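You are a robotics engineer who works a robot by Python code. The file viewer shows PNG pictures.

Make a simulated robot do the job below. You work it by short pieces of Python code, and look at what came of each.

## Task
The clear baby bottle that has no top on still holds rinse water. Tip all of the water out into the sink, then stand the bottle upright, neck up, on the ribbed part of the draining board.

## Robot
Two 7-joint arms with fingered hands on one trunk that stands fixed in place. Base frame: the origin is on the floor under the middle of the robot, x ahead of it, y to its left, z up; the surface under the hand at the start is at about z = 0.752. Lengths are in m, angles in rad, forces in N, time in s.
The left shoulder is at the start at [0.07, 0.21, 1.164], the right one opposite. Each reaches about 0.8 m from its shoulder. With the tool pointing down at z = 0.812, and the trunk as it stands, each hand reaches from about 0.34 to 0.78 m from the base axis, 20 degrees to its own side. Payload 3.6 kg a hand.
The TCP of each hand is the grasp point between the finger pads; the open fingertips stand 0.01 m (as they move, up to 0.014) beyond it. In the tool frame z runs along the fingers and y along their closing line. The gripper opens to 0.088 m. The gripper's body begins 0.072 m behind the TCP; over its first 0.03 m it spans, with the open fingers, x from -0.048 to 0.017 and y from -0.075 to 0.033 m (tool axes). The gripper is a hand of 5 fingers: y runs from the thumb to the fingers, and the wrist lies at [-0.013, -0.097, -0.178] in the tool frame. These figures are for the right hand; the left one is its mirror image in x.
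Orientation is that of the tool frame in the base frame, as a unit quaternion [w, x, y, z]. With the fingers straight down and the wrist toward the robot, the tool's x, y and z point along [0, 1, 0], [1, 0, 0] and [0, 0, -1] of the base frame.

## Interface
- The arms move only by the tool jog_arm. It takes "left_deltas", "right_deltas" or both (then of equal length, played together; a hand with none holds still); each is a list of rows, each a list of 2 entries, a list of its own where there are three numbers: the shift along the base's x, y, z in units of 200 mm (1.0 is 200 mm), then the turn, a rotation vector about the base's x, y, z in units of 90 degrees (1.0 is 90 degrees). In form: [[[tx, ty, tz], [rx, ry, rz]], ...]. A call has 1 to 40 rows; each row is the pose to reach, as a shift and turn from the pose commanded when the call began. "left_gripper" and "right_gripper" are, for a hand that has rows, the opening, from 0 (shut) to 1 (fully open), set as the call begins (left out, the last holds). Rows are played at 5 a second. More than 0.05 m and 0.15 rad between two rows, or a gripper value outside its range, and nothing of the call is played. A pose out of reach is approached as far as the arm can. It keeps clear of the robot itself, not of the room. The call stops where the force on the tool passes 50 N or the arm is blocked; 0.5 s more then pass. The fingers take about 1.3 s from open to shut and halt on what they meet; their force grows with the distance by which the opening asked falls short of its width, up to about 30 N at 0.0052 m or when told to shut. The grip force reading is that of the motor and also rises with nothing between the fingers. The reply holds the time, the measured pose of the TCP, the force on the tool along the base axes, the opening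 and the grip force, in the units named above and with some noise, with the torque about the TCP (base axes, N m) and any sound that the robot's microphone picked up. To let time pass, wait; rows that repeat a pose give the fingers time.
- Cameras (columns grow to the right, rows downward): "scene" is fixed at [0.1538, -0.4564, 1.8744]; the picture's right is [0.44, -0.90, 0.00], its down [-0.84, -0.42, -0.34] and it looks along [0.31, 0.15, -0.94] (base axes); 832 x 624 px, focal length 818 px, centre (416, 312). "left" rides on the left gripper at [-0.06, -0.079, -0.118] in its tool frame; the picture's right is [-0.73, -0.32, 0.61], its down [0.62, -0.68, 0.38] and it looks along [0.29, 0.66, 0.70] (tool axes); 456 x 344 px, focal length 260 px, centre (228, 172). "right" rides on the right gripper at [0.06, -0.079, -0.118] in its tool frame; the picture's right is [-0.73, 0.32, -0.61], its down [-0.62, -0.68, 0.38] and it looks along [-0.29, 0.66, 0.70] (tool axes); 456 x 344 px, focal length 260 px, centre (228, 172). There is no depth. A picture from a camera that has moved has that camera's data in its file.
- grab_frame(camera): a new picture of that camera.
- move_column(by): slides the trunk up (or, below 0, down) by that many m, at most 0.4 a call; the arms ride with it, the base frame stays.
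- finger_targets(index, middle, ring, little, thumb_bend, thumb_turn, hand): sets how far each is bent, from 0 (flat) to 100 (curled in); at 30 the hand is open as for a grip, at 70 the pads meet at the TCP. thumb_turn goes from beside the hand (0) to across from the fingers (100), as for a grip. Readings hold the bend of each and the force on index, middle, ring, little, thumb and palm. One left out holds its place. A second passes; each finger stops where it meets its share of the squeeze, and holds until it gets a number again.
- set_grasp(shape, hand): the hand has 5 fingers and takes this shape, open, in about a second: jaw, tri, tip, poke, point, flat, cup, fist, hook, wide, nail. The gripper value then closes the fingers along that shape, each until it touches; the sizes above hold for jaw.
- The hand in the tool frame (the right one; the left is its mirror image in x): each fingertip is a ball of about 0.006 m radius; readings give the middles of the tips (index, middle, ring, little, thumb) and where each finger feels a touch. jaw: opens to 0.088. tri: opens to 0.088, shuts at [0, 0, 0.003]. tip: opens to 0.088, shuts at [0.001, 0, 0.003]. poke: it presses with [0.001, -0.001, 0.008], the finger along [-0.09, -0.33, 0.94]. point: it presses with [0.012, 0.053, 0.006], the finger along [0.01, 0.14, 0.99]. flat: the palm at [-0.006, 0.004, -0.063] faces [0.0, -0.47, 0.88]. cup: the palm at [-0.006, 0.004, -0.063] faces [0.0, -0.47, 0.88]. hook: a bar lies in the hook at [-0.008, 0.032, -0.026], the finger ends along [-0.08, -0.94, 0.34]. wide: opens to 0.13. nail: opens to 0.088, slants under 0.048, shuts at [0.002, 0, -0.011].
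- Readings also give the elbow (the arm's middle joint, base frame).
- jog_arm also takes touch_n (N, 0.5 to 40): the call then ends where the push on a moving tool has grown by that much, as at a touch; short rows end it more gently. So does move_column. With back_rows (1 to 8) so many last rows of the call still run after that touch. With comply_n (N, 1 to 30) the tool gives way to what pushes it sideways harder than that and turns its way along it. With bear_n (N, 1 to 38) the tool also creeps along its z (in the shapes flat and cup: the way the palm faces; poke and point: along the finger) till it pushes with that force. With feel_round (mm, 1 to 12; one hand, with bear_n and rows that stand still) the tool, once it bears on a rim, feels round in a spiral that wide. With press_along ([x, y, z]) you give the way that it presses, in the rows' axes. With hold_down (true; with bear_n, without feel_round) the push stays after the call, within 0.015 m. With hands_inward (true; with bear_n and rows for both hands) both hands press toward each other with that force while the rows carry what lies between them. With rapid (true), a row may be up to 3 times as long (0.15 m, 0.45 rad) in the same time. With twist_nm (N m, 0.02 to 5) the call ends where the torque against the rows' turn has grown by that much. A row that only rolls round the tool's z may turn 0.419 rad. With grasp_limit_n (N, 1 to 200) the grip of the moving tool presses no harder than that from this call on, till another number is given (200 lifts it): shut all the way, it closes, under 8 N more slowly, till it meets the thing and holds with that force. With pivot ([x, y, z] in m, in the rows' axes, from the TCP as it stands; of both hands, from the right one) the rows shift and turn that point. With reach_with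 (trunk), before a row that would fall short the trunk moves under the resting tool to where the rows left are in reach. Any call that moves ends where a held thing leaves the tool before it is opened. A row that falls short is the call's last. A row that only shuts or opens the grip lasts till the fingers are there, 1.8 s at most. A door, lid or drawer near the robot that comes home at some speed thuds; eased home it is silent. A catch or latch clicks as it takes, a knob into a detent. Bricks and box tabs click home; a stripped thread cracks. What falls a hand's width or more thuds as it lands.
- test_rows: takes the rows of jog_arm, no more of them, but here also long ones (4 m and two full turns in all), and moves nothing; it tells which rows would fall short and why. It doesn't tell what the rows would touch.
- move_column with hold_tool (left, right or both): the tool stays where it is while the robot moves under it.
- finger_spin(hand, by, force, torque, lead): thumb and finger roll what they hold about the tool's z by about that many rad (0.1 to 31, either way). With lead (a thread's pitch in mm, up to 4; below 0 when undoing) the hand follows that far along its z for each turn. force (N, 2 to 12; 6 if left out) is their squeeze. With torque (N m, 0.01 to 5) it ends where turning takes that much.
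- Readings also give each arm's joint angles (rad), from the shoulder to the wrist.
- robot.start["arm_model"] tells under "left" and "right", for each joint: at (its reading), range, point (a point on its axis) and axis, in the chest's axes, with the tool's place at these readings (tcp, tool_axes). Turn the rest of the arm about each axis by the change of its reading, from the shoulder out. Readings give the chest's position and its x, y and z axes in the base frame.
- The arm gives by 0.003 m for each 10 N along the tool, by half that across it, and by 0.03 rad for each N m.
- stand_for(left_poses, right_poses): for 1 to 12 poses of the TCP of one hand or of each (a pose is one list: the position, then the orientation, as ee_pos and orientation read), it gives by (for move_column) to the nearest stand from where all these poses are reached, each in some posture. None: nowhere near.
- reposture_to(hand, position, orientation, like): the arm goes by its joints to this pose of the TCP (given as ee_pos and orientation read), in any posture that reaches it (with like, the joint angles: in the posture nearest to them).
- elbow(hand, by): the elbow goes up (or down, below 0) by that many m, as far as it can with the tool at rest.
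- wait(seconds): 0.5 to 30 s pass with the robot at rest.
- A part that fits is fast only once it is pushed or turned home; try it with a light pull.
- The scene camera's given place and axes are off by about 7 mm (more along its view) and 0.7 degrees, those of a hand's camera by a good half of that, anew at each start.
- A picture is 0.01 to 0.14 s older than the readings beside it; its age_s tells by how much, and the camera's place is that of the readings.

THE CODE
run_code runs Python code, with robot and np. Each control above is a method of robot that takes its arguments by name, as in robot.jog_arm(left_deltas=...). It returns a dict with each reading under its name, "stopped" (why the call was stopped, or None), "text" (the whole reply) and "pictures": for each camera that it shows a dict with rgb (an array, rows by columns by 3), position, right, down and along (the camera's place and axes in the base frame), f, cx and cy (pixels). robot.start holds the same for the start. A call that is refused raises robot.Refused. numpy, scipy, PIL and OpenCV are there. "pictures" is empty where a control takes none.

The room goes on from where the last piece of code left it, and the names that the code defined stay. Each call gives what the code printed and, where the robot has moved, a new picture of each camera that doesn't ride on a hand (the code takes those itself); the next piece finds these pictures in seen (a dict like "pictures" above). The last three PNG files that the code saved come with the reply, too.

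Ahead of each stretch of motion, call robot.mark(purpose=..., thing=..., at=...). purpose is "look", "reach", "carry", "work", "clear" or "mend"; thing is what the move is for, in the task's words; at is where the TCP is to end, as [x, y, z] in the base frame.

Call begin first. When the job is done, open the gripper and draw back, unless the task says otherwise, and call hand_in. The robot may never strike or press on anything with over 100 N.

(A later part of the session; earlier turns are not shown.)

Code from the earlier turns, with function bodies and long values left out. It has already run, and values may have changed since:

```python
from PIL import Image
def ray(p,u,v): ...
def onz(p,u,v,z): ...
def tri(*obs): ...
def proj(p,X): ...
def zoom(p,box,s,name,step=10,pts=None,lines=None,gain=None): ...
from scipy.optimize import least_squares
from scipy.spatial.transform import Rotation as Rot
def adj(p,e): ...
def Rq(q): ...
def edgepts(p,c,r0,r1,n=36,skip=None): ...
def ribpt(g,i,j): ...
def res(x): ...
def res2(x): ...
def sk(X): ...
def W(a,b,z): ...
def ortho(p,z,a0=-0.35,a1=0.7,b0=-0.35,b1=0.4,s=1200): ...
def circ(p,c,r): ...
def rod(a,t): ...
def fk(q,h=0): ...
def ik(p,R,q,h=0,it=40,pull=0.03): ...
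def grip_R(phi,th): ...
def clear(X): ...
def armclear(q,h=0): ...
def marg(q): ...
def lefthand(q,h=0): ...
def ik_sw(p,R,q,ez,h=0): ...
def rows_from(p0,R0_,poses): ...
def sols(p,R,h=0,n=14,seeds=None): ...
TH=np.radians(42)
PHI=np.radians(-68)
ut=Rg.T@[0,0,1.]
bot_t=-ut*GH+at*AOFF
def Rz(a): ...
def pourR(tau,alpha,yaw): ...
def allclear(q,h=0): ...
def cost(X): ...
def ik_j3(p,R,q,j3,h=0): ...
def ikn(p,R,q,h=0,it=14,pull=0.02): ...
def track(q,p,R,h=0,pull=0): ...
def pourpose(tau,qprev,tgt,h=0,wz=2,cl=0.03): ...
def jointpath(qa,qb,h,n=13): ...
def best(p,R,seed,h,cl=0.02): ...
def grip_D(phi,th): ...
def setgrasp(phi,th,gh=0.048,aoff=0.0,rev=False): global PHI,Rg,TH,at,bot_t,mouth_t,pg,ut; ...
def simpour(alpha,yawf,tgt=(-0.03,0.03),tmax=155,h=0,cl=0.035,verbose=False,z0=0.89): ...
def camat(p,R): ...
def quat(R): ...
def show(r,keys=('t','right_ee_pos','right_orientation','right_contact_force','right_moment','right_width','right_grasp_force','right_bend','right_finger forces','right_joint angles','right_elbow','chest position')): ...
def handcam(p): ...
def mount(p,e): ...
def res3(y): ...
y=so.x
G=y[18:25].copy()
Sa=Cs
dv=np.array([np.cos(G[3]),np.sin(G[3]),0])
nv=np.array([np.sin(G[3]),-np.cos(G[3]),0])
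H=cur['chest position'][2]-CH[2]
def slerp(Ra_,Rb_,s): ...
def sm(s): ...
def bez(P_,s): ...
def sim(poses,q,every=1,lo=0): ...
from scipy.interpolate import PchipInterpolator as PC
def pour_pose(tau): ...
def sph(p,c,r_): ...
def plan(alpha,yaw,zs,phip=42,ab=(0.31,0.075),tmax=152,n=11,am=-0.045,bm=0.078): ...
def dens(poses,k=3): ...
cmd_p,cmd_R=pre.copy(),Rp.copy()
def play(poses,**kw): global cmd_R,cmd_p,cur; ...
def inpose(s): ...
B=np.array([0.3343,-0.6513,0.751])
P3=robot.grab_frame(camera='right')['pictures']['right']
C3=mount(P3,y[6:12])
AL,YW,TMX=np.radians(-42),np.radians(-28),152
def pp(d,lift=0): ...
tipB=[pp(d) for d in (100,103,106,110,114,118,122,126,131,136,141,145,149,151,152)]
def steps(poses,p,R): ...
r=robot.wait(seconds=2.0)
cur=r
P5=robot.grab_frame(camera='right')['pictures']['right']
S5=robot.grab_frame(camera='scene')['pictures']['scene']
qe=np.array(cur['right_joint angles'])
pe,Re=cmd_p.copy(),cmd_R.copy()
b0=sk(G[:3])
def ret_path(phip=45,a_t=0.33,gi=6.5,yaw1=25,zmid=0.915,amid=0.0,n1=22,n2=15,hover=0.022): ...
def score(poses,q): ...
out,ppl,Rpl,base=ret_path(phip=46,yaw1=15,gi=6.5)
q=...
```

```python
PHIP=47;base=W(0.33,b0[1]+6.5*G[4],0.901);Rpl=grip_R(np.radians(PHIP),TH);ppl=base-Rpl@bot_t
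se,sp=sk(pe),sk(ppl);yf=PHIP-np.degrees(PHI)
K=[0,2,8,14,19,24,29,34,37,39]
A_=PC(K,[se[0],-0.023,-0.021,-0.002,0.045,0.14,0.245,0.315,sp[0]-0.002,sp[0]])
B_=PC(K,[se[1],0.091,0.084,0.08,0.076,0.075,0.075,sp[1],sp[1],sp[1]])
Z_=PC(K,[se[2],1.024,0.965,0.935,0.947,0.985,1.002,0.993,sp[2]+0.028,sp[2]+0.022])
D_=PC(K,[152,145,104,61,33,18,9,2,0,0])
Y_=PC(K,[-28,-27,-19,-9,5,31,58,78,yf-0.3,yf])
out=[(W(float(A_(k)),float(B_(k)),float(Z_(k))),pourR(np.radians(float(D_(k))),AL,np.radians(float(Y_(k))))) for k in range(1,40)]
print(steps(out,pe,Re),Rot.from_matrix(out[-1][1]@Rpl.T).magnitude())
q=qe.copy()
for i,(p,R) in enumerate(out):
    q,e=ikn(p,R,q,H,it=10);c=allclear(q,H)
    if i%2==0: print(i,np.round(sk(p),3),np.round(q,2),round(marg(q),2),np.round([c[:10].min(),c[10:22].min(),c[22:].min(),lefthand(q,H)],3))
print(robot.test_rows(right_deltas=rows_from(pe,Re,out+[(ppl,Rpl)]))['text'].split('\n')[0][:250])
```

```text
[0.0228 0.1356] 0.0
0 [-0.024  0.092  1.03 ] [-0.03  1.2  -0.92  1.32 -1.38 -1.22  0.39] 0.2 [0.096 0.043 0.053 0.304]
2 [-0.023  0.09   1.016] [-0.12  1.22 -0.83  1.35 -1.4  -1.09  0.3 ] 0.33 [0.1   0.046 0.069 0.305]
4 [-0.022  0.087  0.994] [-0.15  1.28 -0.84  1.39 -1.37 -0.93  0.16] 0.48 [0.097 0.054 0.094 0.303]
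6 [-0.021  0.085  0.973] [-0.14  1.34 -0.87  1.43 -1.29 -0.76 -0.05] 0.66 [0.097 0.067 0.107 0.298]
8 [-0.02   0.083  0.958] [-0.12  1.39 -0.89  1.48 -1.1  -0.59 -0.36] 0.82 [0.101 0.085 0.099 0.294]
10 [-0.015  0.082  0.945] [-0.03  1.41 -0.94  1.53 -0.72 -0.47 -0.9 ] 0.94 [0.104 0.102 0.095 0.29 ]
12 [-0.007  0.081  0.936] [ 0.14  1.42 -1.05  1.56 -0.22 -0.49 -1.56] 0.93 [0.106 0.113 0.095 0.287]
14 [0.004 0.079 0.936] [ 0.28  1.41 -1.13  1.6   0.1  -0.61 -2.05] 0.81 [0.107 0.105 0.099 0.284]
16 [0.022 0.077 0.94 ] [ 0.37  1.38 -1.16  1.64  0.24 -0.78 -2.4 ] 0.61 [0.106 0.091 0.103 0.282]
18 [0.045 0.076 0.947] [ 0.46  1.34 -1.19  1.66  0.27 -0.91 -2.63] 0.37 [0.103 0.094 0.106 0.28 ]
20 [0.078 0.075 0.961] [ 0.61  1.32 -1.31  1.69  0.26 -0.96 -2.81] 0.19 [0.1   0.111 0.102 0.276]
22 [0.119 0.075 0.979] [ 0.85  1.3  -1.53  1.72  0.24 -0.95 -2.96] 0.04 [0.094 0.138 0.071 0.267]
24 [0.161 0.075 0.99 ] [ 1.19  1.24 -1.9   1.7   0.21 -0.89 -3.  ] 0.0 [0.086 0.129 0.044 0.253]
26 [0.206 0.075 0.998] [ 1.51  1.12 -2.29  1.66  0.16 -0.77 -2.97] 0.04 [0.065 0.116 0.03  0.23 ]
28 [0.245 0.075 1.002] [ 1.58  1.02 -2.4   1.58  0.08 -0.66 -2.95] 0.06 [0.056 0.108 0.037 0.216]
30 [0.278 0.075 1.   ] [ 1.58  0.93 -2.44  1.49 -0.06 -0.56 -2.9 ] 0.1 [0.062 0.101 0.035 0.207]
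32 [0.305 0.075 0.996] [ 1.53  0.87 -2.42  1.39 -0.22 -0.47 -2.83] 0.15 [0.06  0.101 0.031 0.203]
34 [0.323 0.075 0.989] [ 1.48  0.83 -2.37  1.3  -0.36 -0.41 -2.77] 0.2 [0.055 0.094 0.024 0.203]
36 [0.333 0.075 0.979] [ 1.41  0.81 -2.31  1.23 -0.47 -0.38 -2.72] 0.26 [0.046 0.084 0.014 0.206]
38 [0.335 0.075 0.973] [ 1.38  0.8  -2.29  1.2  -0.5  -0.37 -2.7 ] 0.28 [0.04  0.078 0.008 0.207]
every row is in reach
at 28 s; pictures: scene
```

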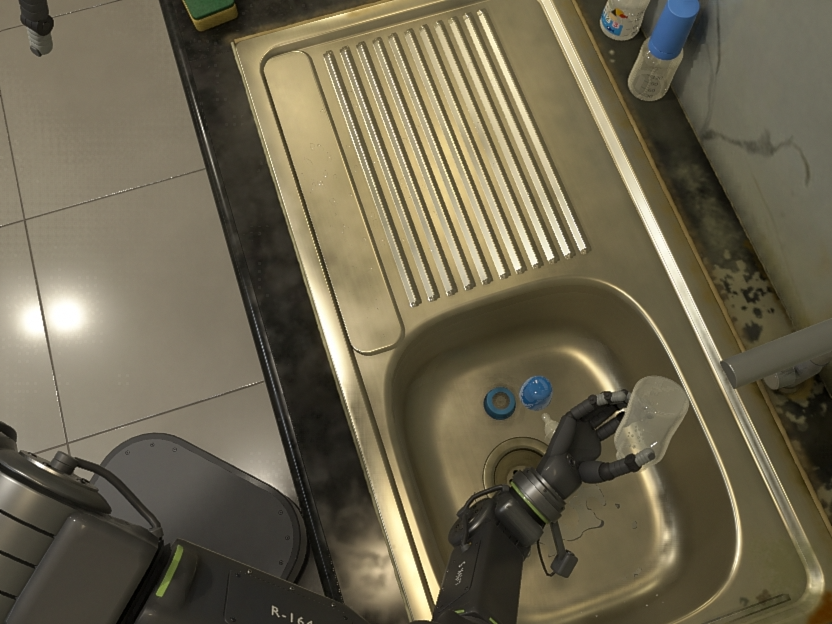

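```python
B_=PC(K,[se[1],0.092,0.089,0.087,0.085,0.082,0.078,sp[1],sp[1],sp[1]])
Z_=PC(K,[se[2],1.024,0.962,0.928,0.94,0.984,1.002,0.993,sp[2]+0.028,sp[2]+0.022])
D_=PC(K,[152,145,104,60,32,19,11,2.5,0,0])
Y_=PC(K,[-28,-27,-19,-10,1,27,56,78,yf-0.3,yf])
out=[(W(float(A_(k)),float(B_(k)),float(Z_(k))),pourR(np.radians(float(D_(k))),AL,np.radians(float(Y_(k))))) for k in range(1,40)]
stp=steps(out,pe,Re);sc=score(out,qe);print(stp,sc)
tt=robot.test_rows(right_deltas=rows_from(pe,Re,out+[(ppl,Rpl)]))['text'];print(tt.split('\n')[0])
if tt.startswith('every row') and stp[1]<0.149 and sc[0][3:].min()>0.018:
    robot.mark(purpose="carry",thing="empty baby bottle to the ribbed part of the draining board",at=[float(v) for v in ppl])
    r=play(out)
    P6=robot.grab_frame(camera='right')['pictures']['right']
    Image.fromarray(P6['rgb']).resize((1368,1032),Image.LANCZOS).save('a.png')
    S6=robot.grab_frame(camera='scene')['pictures']['scene']
    zoom(S6,(400,110,620,310),5,'b.png',gain=1)
```

```text
[0.0234 0.1363] (array([ 0.018, -0.   ,  0.387,  0.05 ,  0.043,  0.019]), array([ 1.38,  0.8 , -2.29,  1.2 , -0.5 , -0.37, -2.7 ]))
every row is in reach
stopped: None
t 36.1
right_ee_pos [0.6597, -0.3354, 0.9729]
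right_orientation [-0.163, 0.838, 0.365, 0.371]
right_contact_force [-0.1, 0.8, -0.2]
right_moment [0.02, 0.01, -0.01]
right_width 0.0459
right_grasp_force 13.8
right_bend [48.0, 47.0, 52.0, 53.0, 52.0, 100.0]
right_finger forces [7.6, 4.4, 1.2, 0.0, 13.2, 0.0]
right_joint angles [1.33, 0.831, -2.166, 1.208, -0.421, -0.342, -2.869]
right_elbow [0.2836, -0.4205, 1.2833]
chest position [0.0037, -0.0018, 1.3568]
  + right_touch [[0.0048, 0.028, 0.0022], [-0.0099, 0.0275, 0.0027], [-0.022, 0.0236, 0.0032], None, [0.0003, -0.0261, 0.0031]]
  + right joints allow a turn about the tool's z of [0.349, -0.175]
aim [ 0.6575 -0.3353  0.973 ] rot err [-0.001  0.004  0.002]
at 36 s; pictures: scene, a.png, b.png
```

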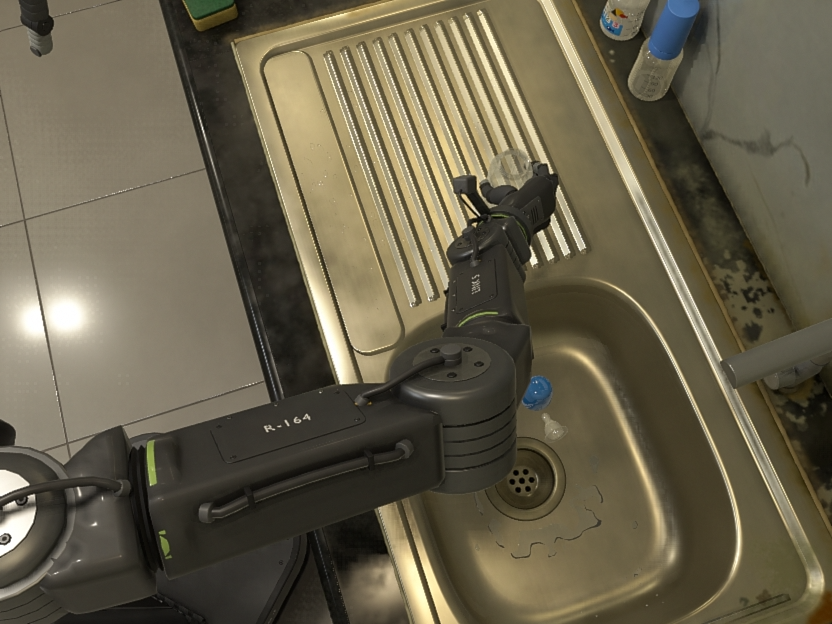

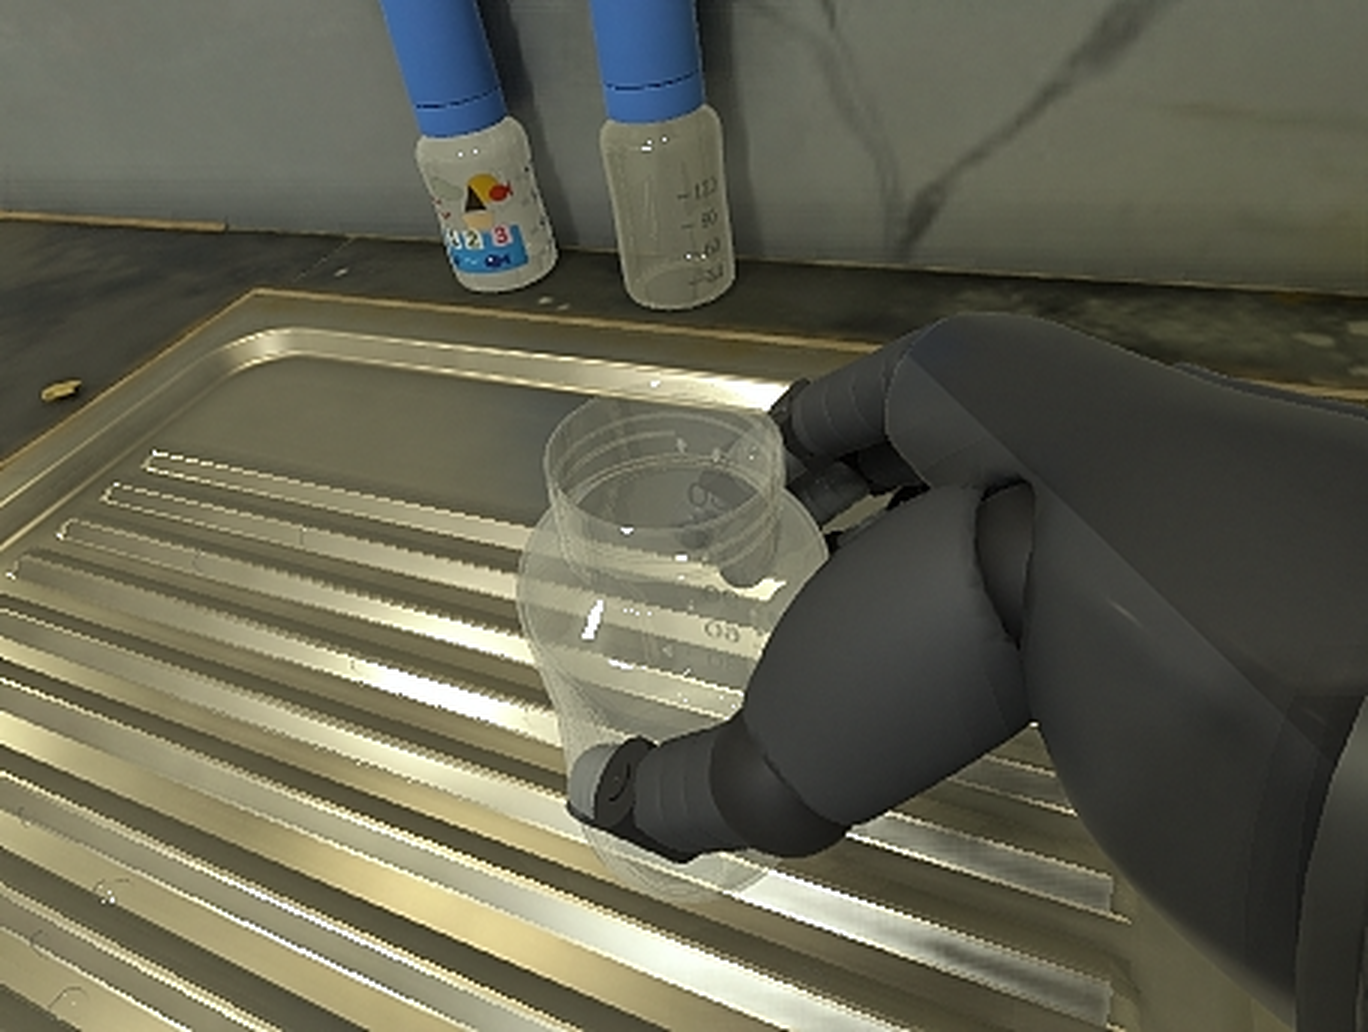

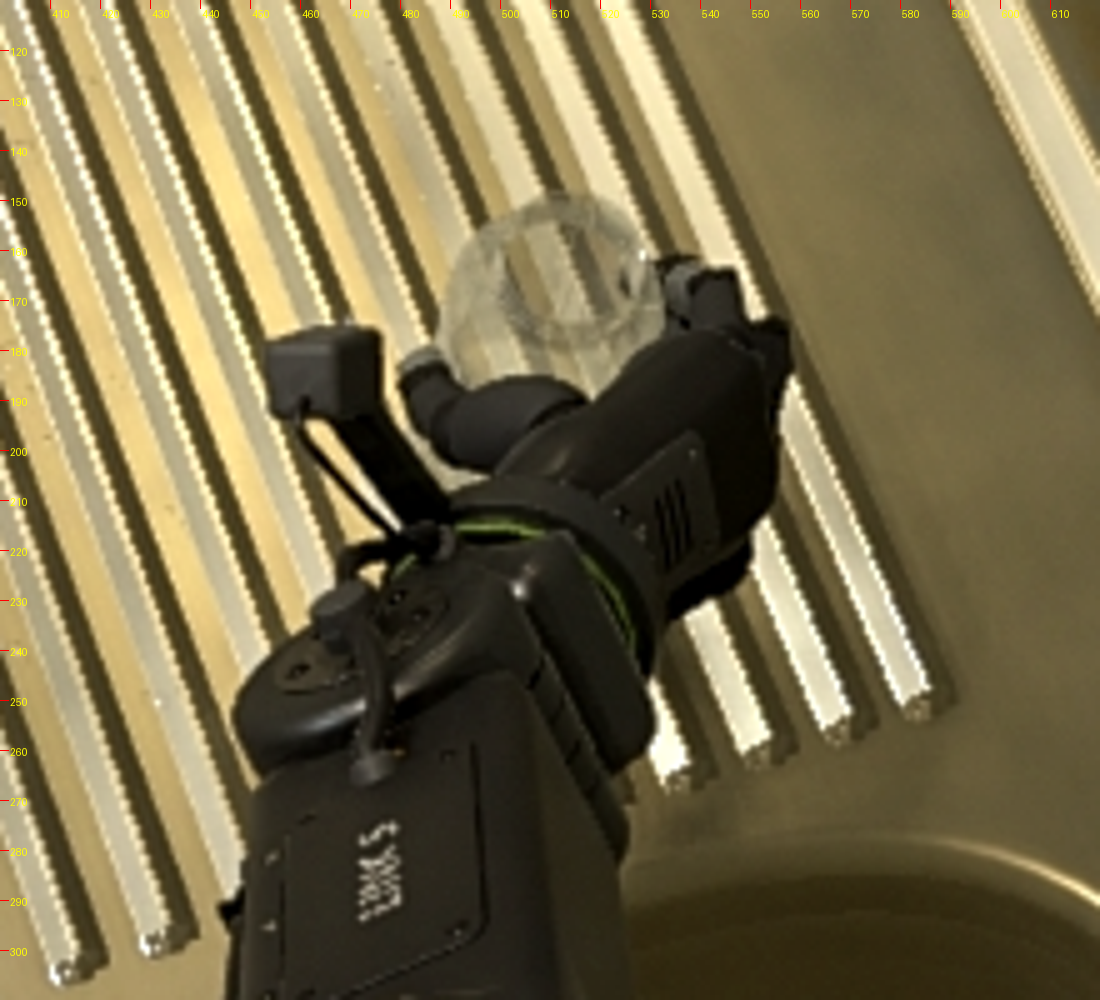

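```python
zoom(P3,(160,115,290,310),6,'a.png',gain=1)
zoom(P6,(160,115,290,310),6,'b.png',gain=1)
C6=mount(P6,y[6:12])
lines=[[proj(C6,ribpt(G,i,j)) for j in (0,0.5,1)] for i in range(2,11)]
zoom(P6,(0,120,400,344),4,'c.png',lines=lines)
```

```text
at 36 s; pictures: a.png, b.png, c.png
```

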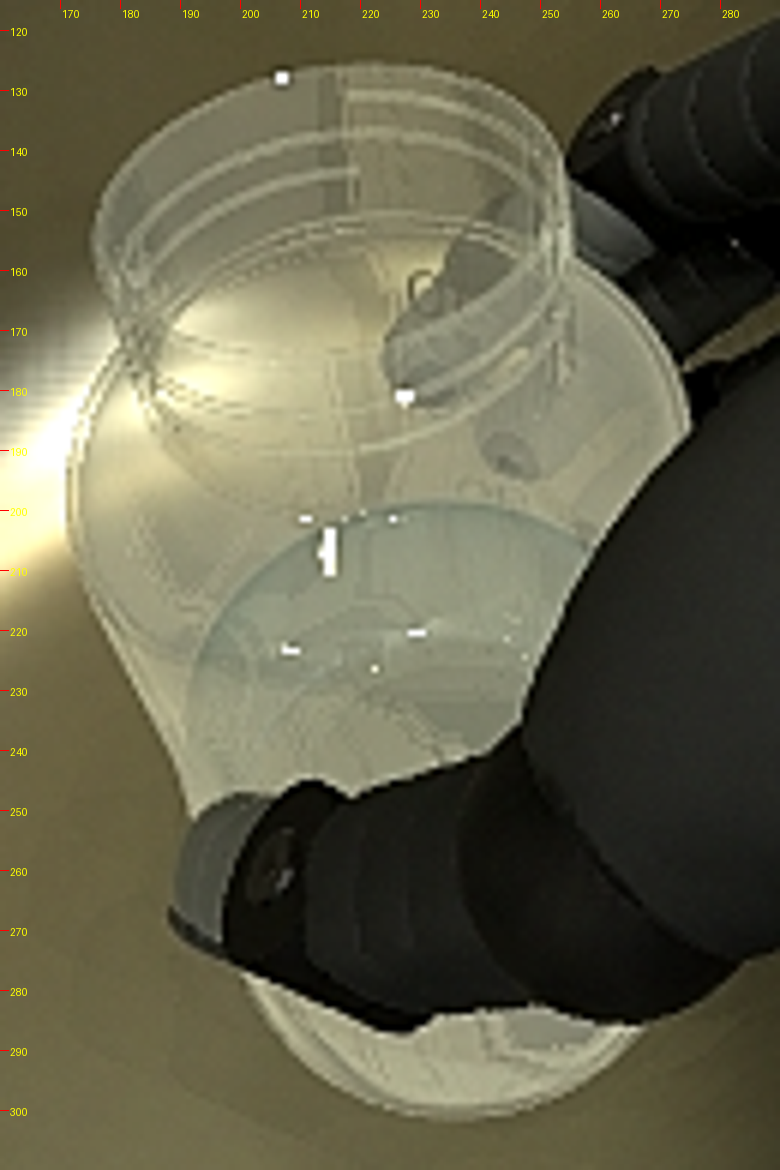

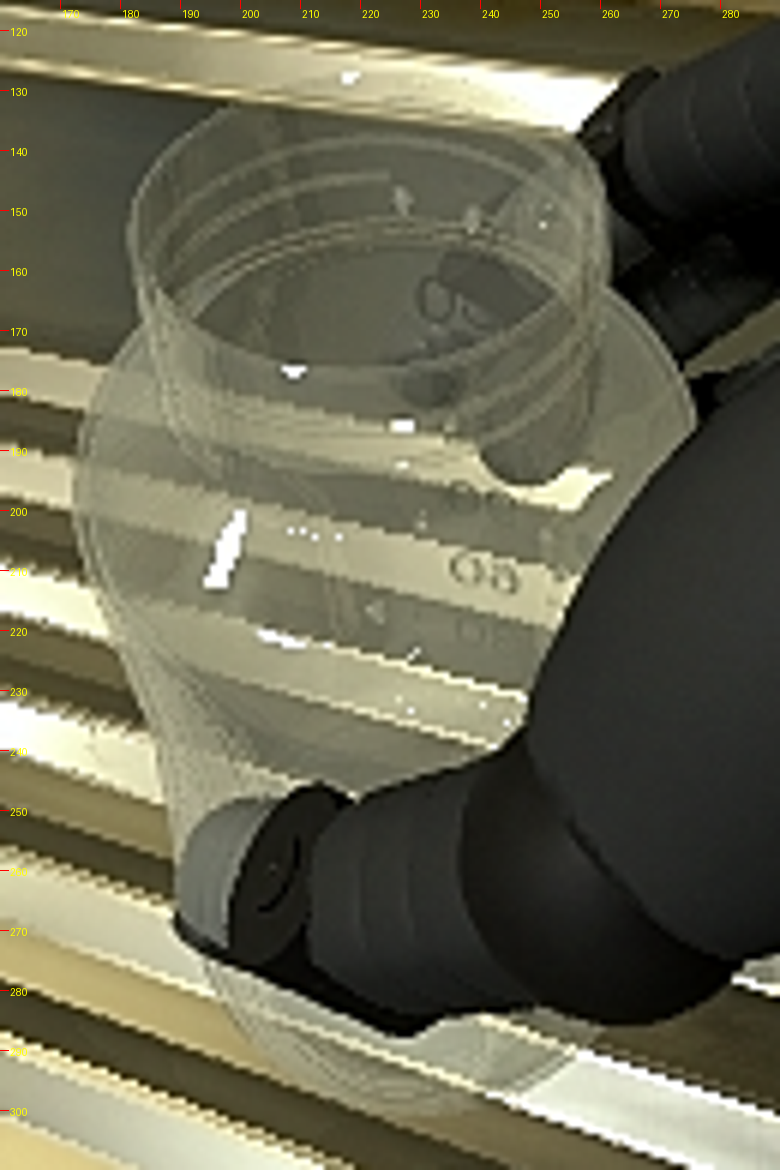

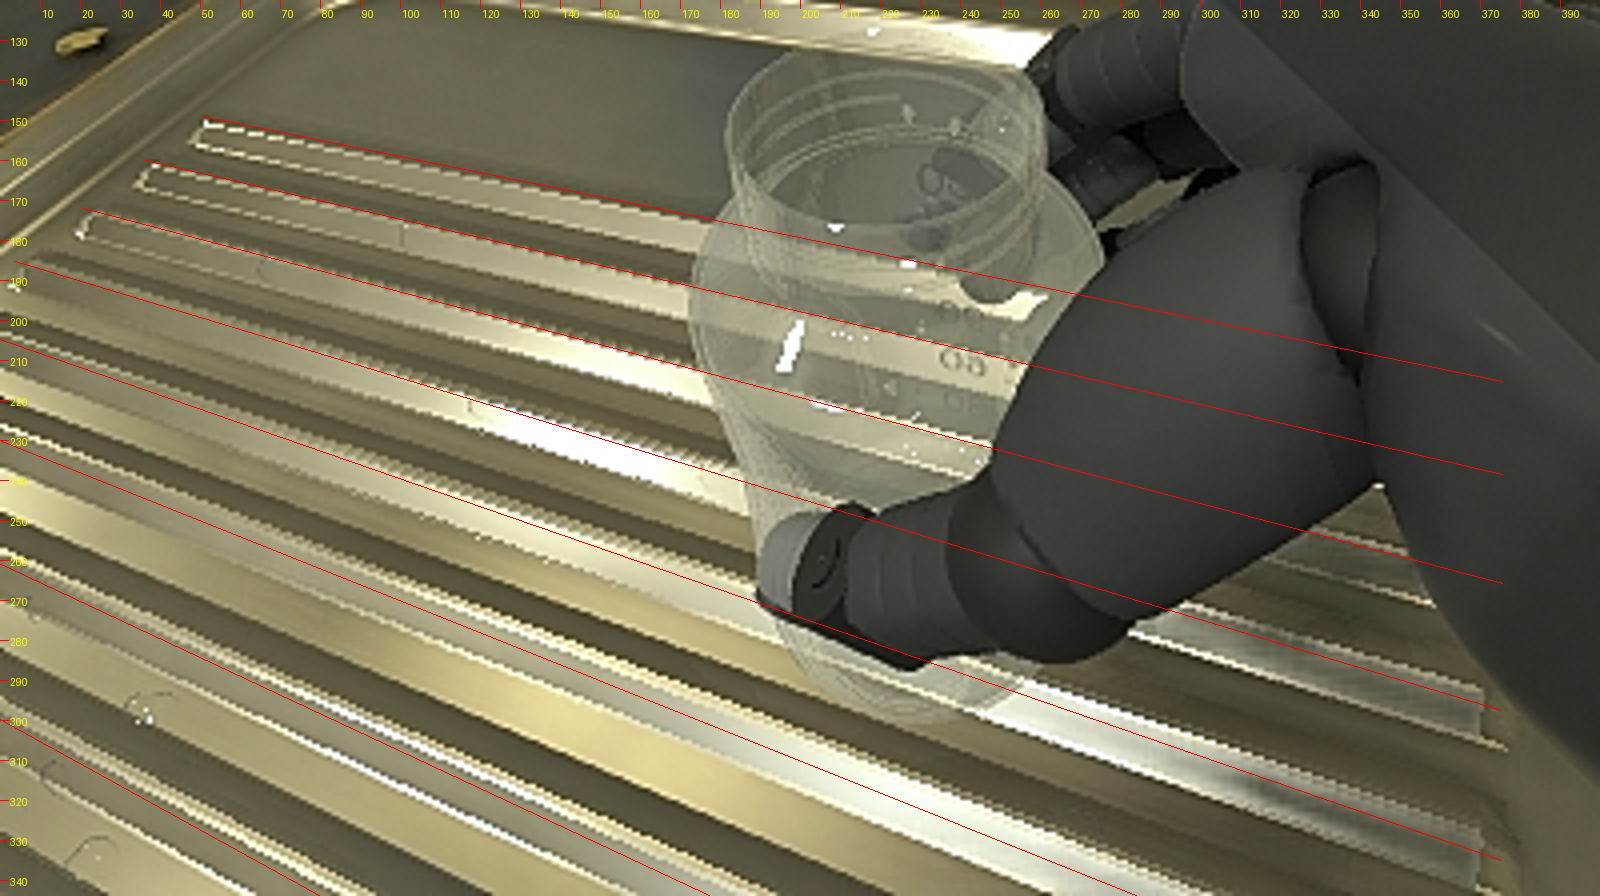

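```python
o3={'mo':[(175,155.5),(177,147),(183,138.5),(193,131.5),(207,126.7),(222,125.3),(236,127.3),(247,133),(253,141),(255,149)],'mi':[(205,173.7),(220,173),(235,168.5),(247,160)],
'u':[(171,195),(172,186),(177,175.5),(171.5,205),(275,185),(271,173),(263,163)],'b':[(201,279),(208,290),(219,298),(235,301.7),(250,299),(260,293),(266.5,286)]}
o6={'mo':[(181.2,153),(183,145),(190,137),(198,132.3),(255,137.5),(260,145),(261.5,153)],'mi':[(186,165.5),(195,172.5),(209,176),(226,175.5),(241,171),(254,162.5)],
'u':[(172,197),(173,186),(178,175),(173.5,207),(276,185),(272,174),(264,164)],'b':[(193.5,275),(199,286),(210,296),(227,301),(243,298),(254,291),(259.5,285.5)]}
o6s={'mo':[(496.5,165)][:0],'u':[(487.7,178),(489,167),(494.5,157),(532.5,174)]}
def cres(C,ob,c,u,sh):
    r=[]
    for k,L_ in ob.items():
        h_,rad=sh[k];cc=c+u*h_
        for uu,vv in L_:
            o,d=ray(C,uu,vv);X=o+d*((cc-o)@u)/(d@u);r.append(np.linalg.norm(X-cc)-rad)
    return r
p3=np.array([0.3387,-0.6555,0.8007]);R3=Rq([0.124,0.869,-0.283,0.386]);p6=np.array(cur['right_ee_pos']);R6=Rq(cur['right_orientation'])
def f(v):
    sh={'b':(0,v[0]),'u':(v[1],v[2]),'mo':(v[3],v[4]),'mi':(v[3],v[5])}
    c3=v[6:9];u3=np.array([v[9],v[10],1]);u3/=np.linalg.norm(u3)
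    c6=v[11:14];u6=np.array([v[14],v[15],1]);u6/=np.linalg.norm(u6)
    r=list(np.array(cres(C3,o3,c3,u3,sh)+cres(C6,o6,c6,u6,sh))/0.0003)
    r+=list((v[:6]-[0.0273,0.079,0.027,0.105,0.0181,0.0170])/[0.0007,0.004,0.0005,0.003,0.0006,0.0007])
    r+=[v[9]/0.008,v[10]/0.008,(c3[2]-0.753)/0.003]
    w3=R3.T@(c3+u3*0.048-p3);w6=R6.T@(c6+u6*0.048-p6)
    r+=list((w3-w6)/0.0012)+[(w3[1]-0.0005)/0.001]
    return np.array(r)
v0=np.concatenate([[0.0273,0.079,0.027,0.105,0.0181,0.017],B,[0,0],p6+R6@bot_t,[0,0]])
so=least_squares(f,v0);v=so.x;sd=np.sqrt(np.diag(np.linalg.inv(so.jac.T@so.jac)));print(so.cost,'\n',v,'\n',sd)
c6=v[11:14];u6=np.array([v[14],v[15],1]);u6/=np.linalg.norm(u6)
print('lean deg',np.degrees(np.arccos(u6[2])),'along a,b',np.degrees([u6@dv,u6@nv]),'base',sk(c6),'rib idx',(sk(c6)[1]-b0[1])/G[4])
def circ2(p,c,u,r):
    e1=np.cross(u,[1,0,0]);e1/=np.linalg.norm(e1);e2=np.cross(u,e1);return [proj(p,c+r*(np.cos(a)*e1+np.sin(a)*e2)) for a in np.linspace(0,2*np.pi,50)]
cs6=[(0,v[0]),(v[1],v[2]),(v[3],v[4])]
zoom(P6,(160,115,290,310),5,'a.png',gain=1,lines=[circ2(C6,c6+u6*h_,u6,r_) for h_,r_ in cs6])
zoom(S6,(460,130,570,230),8,'b.png',gain=1,lines=[circ2(Sa,c6+u6*h_,u6,r_) for h_,r_ in cs6[1:]]+[[proj(Sa,ribpt(G,i,j)) for j in (0,0.5,1)] for i in range(4,11)])
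```

```text
32.65853970827075 
 [ 0.0276  0.0812  0.0268  0.1059  0.0179  0.0172  0.3371 -0.6511  0.7456
 -0.0149 -0.0025  0.6594 -0.3315  0.917  -0.0436 -0.0748] 
 [0.0003 0.0011 0.0002 0.0011 0.0002 0.0003 0.0002 0.0007 0.0015 0.0026
 0.0057 0.0008 0.0003 0.0015 0.0062 0.0032]
lean deg 4.948311110640626 along a,b [-4.7692  1.2959] base [0.339  0.0738 0.917 ] rib idx 6.433223511422626
at 36 s; pictures: a.png, b.png
```

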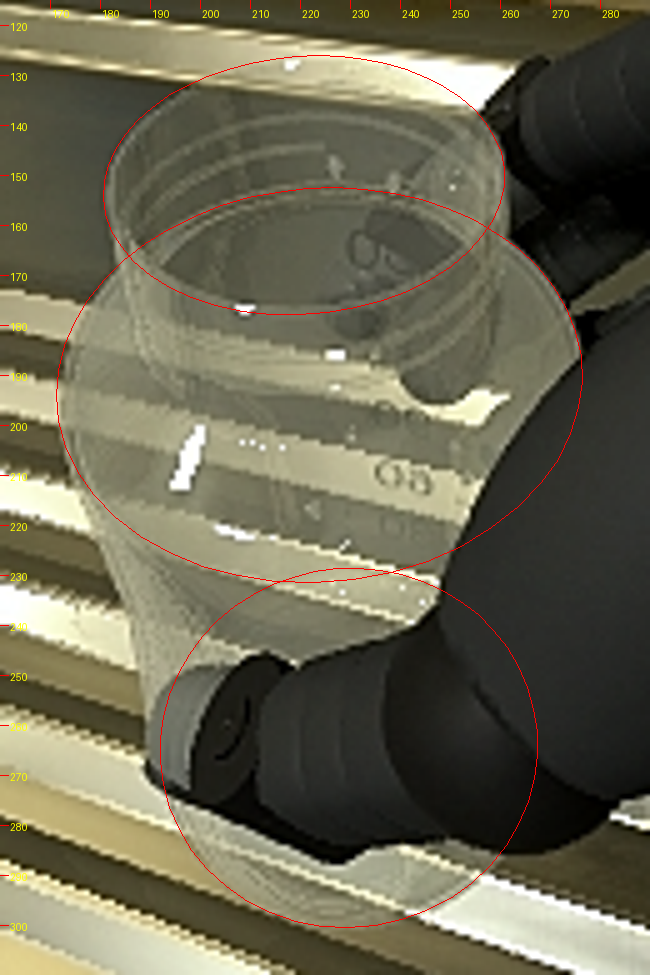

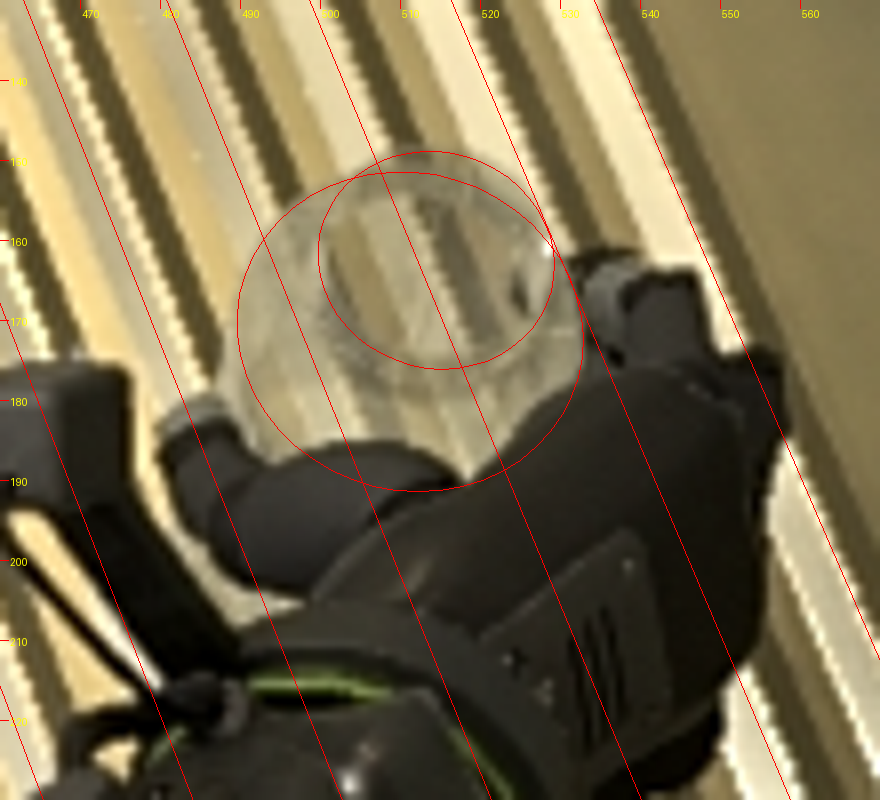

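```python
ax_=np.cross(u6,[0,0,1.]);Rfix=Rot.from_rotvec(ax_/np.linalg.norm(ax_)*np.radians(4.6)).as_matrix()
Rnew=Rz(np.radians(4))@Rfix@cmd_R
base_t=R6.T@(c6-p6)
err=p6-cmd_p
tgt=W(0.339,b0[1]+6.55*G[4],0)
pxy=tgt-Rnew@base_t-err*[1,1,0]*0.7
p_l=np.array([pxy[0],pxy[1],0.963]);print(cmd_p,p_l)
pa,Ra0=cmd_p.copy(),cmd_R.copy()
down=[(pa+(p_l-pa)*s,slerp(Ra0,Rnew,s)) for s in (0.2,0.5,0.8,1)]+[(p_l-[0,0,0.0012*k],Rnew) for k in range(1,18)]
tt=robot.test_rows(right_deltas=rows_from(cmd_p,cmd_R,down))['text'];print(tt)
if tt.startswith('every row'):
    robot.mark(purpose="carry",thing="stand the baby bottle upright on the ribbed part of the draining board",at=[float(p_l[0]),float(p_l[1]),0.953])
    r=play(down,touch_n=2.5)
    P7=robot.grab_frame(camera='right')['pictures']['right']
    Image.fromarray(P7['rgb']).resize((1368,1032),Image.LANCZOS).save('a.png')
    zoom(P7,(160,115,290,310),6,'b.png',gain=1)
```

```text
[ 0.6575 -0.3353  0.973 ] [ 0.6622 -0.3333  0.963 ]
every row is in reach
right fingertips at the last pose, as now bent (base frame): [[0.689, -0.348, 0.944], [0.683, -0.357, 0.934], [0.672, -0.364, 0.927], [0.663, -0.376, 0.926], [0.641, -0.313, 0.94]]
stopped: stopped in row 12 (right hand): the force on the tool changed by as much as was asked; the commanded pose now lies on the row's line, as far along as the tool got
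t 39.0
right_ee_pos [0.6613, -0.3339, 0.9566]
right_orientation [-0.152, 0.837, 0.403, 0.337]
right_contact_force [-0.3, 0.0, 2.9]
right_moment [0.01, 0.0, 0.01]
right_width 0.046
right_grasp_force 13.6
right_bend [48.0, 47.0, 52.0, 54.0, 52.0, 99.0]
right_finger forces [7.6, 4.7, 1.1, 0.0, 13.6, 0.0]
right_joint angles [1.314, 0.78, -2.187, 1.121, -0.459, -0.276, -2.889]
right_elbow [0.2907, -0.41, 1.2793]
chest position [0.0032, -0.0017, 1.3567]
  + right_touch [[0.0046, 0.0272, 0.0029], [-0.0085, 0.0264, 0.0027], [-0.0224, 0.0224, 0.0018], None, [0.0023, -0.0268, 0.0033]]
  + right joints allow a turn about the tool's z of [0.349, 0.0]
  + stopped in row 12 (right hand) the force on the tool changed by as much as was asked; the commanded pose now lies on the row's line, as far along as the tool got
aim [ 0.6613 -0.3339  0.9566] rot err [0. 0. 0.]
at 39 s; pictures: scene, a.png, b.png
```

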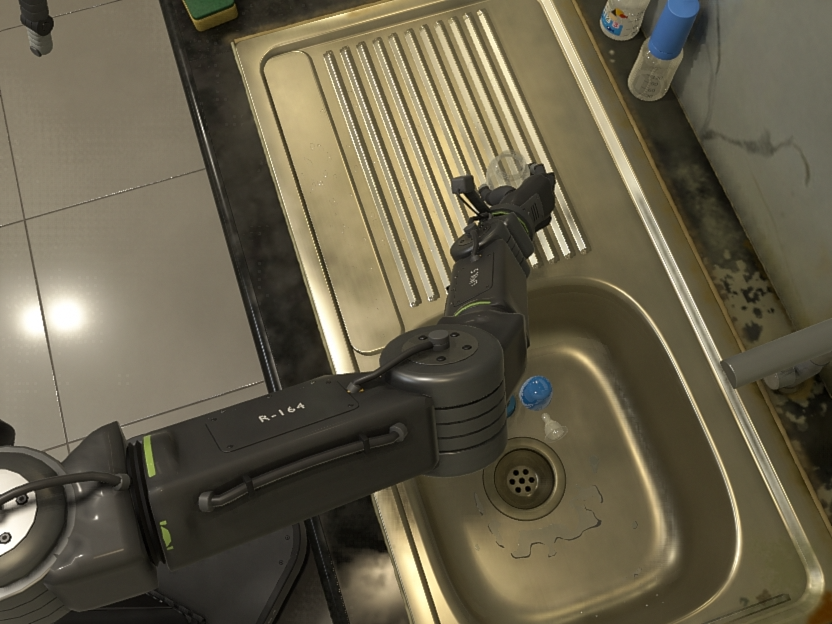

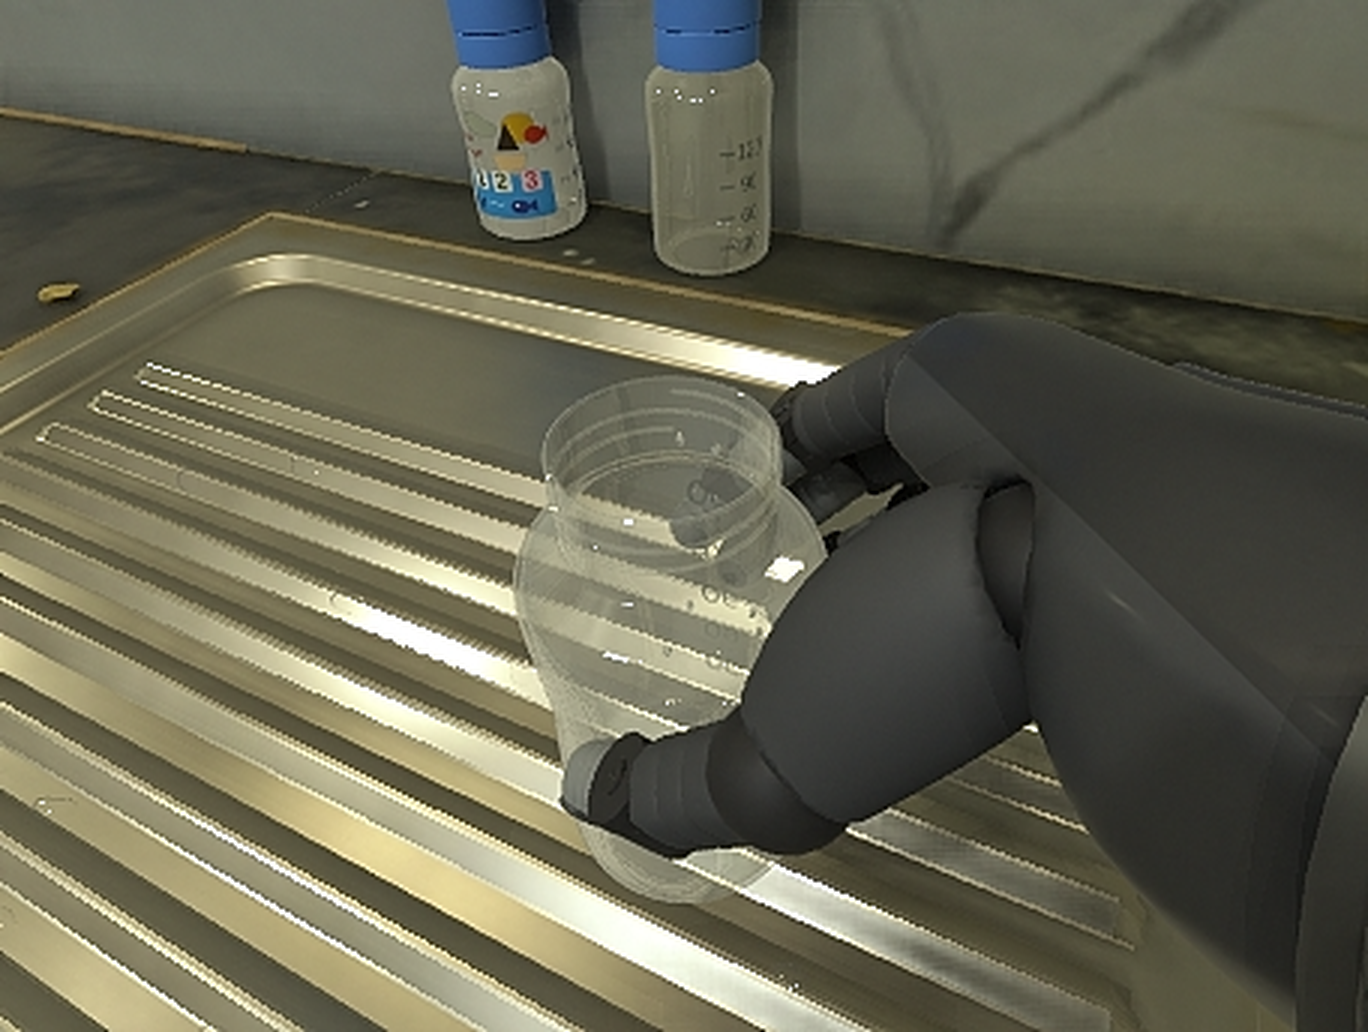

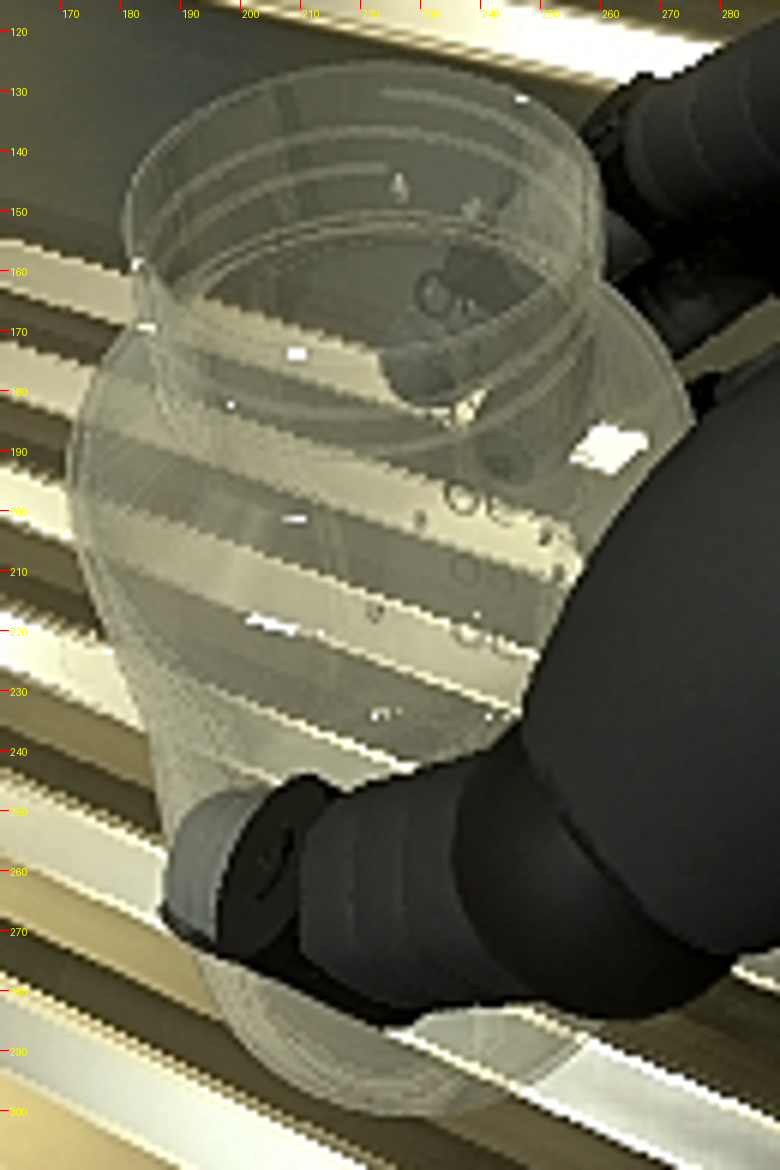

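```python
pa,Ra0=cmd_p.copy(),cmd_R.copy()
ah2=Ra0[:,2]*[1,1,0];ah2/=np.linalg.norm(ah2)
pend=pa-0.095*ah2+[0,0,0.085]
robot.mark(purpose="clear",thing="baby bottle on the draining board",at=[float(v) for v in pend])
r=play([(pa,Ra0)],right_gripper=1.0)
P8=robot.grab_frame(camera='right')['pictures']['right']
Image.fromarray(P8['rgb']).resize((1368,1032),Image.LANCZOS).save('a.png')
Rend=rod(Ra0[:,1],np.radians(0))@Ra0
Rend=grip_R(np.arctan2(ah2[1],ah2[0])-np.radians(4),np.radians(38))
away=[(bez([pa,pa-0.055*ah2+[0,0,0.025],pend],s),slerp(Ra0,Rend,sm(s))) for s in (0.05,0.15,0.3,0.47,0.64,0.8,0.93,1)]
print(robot.test_rows(right_deltas=rows_from(cmd_p,cmd_R,away))['text'])
sim(away,np.array(cur['right_joint angles']))
```

```text
stopped: None
t 44.1
right_ee_pos [0.6616, -0.3339, 0.9562]
right_orientation [-0.152, 0.837, 0.403, 0.337]
right_contact_force [-0.4, 0.4, -0.9]
right_moment [0.02, -0.03, -0.01]
right_width 0.0811
right_grasp_force 0.1
right_bend [31.0, 30.0, 30.0, 31.0, 36.0, 97.0]
right_finger forces [0.0, 0.0, 0.1, 0.2, 0.0, 0.0]
right_joint angles [1.314, 0.78, -2.185, 1.121, -0.459, -0.276, -2.889]
right_elbow [0.2907, -0.41, 1.2793]
chest position [0.0037, -0.0017, 1.3567]
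  + left_mean force [0.13, 0.08, -0.03]
  + right_mean force [-0.13, 0.02, 0.2]
  + right joints allow a turn about the tool's z of [0.349, 0.0]
aim [ 0.6613 -0.3339  0.9566] rot err [0. 0. 0.]
every row is in reach
right fingertips at the last pose, as now bent (base frame): [[0.639, -0.435, 1.044], [0.635, -0.442, 1.032], [0.627, -0.451, 1.023], [0.611, -0.464, 1.023], [0.566, -0.37, 1.042]]
0 [ 1.37  0.77 -2.3   1.13 -0.56 -0.29 -2.71] e 0.0 m 0.26 hand 0.028 arm 0.069 10 bot -0.005 [ 0.3  -0.41  1.29] dn [-0.69 -0.02  0.73]
1 [ 1.39  0.8  -2.31  1.17 -0.58 -0.3  -2.7 ] e 0.0 m 0.26 hand 0.034 arm 0.074 10 bot 0.0 [ 0.29 -0.42  1.3 ] dn [-0.69 -0.02  0.72]
2 [ 1.4   0.87 -2.29  1.23 -0.6  -0.31 -2.7 ] e 0.0 m 0.27 hand 0.043 arm 0.083 10 bot 0.01 [ 0.28 -0.43  1.3 ] dn [-0.71 -0.01  0.7 ]
3 [ 1.41  0.95 -2.27  1.3  -0.63 -0.32 -2.69] e 0.0 m 0.3 hand 0.055 arm 0.088 10 bot 0.023 [ 0.26 -0.45  1.31] dn [-0.74 -0.01  0.68]
4 [ 1.43  1.02 -2.25  1.36 -0.66 -0.33 -2.68] e 0.0 m 0.32 hand 0.07 arm 0.102 10 bot 0.038 [ 0.25 -0.46  1.31] dn [-0.76 -0.01  0.65]
5 [ 1.46  1.09 -2.24  1.42 -0.66 -0.33 -2.69] e 0.0 m 0.32 hand 0.085 arm 0.118 10 bot 0.054 [ 0.23 -0.47  1.32] dn [-0.78 -0.    0.63]
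6 [ 1.51  1.14 -2.26  1.47 -0.65 -0.32 -2.71] e 0.0 m 0.3 hand 0.099 arm 0.115 13 bot 0.068 [ 0.22 -0.48  1.33] dn [-0.79 -0.    0.62]
7 [ 1.55  1.17 -2.28  1.49 -0.64 -0.31 -2.73] e 0.0 m 0.28 hand 0.107 arm 0.111 13 bot 0.076 [ 0.21 -0.48  1.33] dn [-0.79  0.    0.62]
at 46 s; pictures: scene, a.png
```

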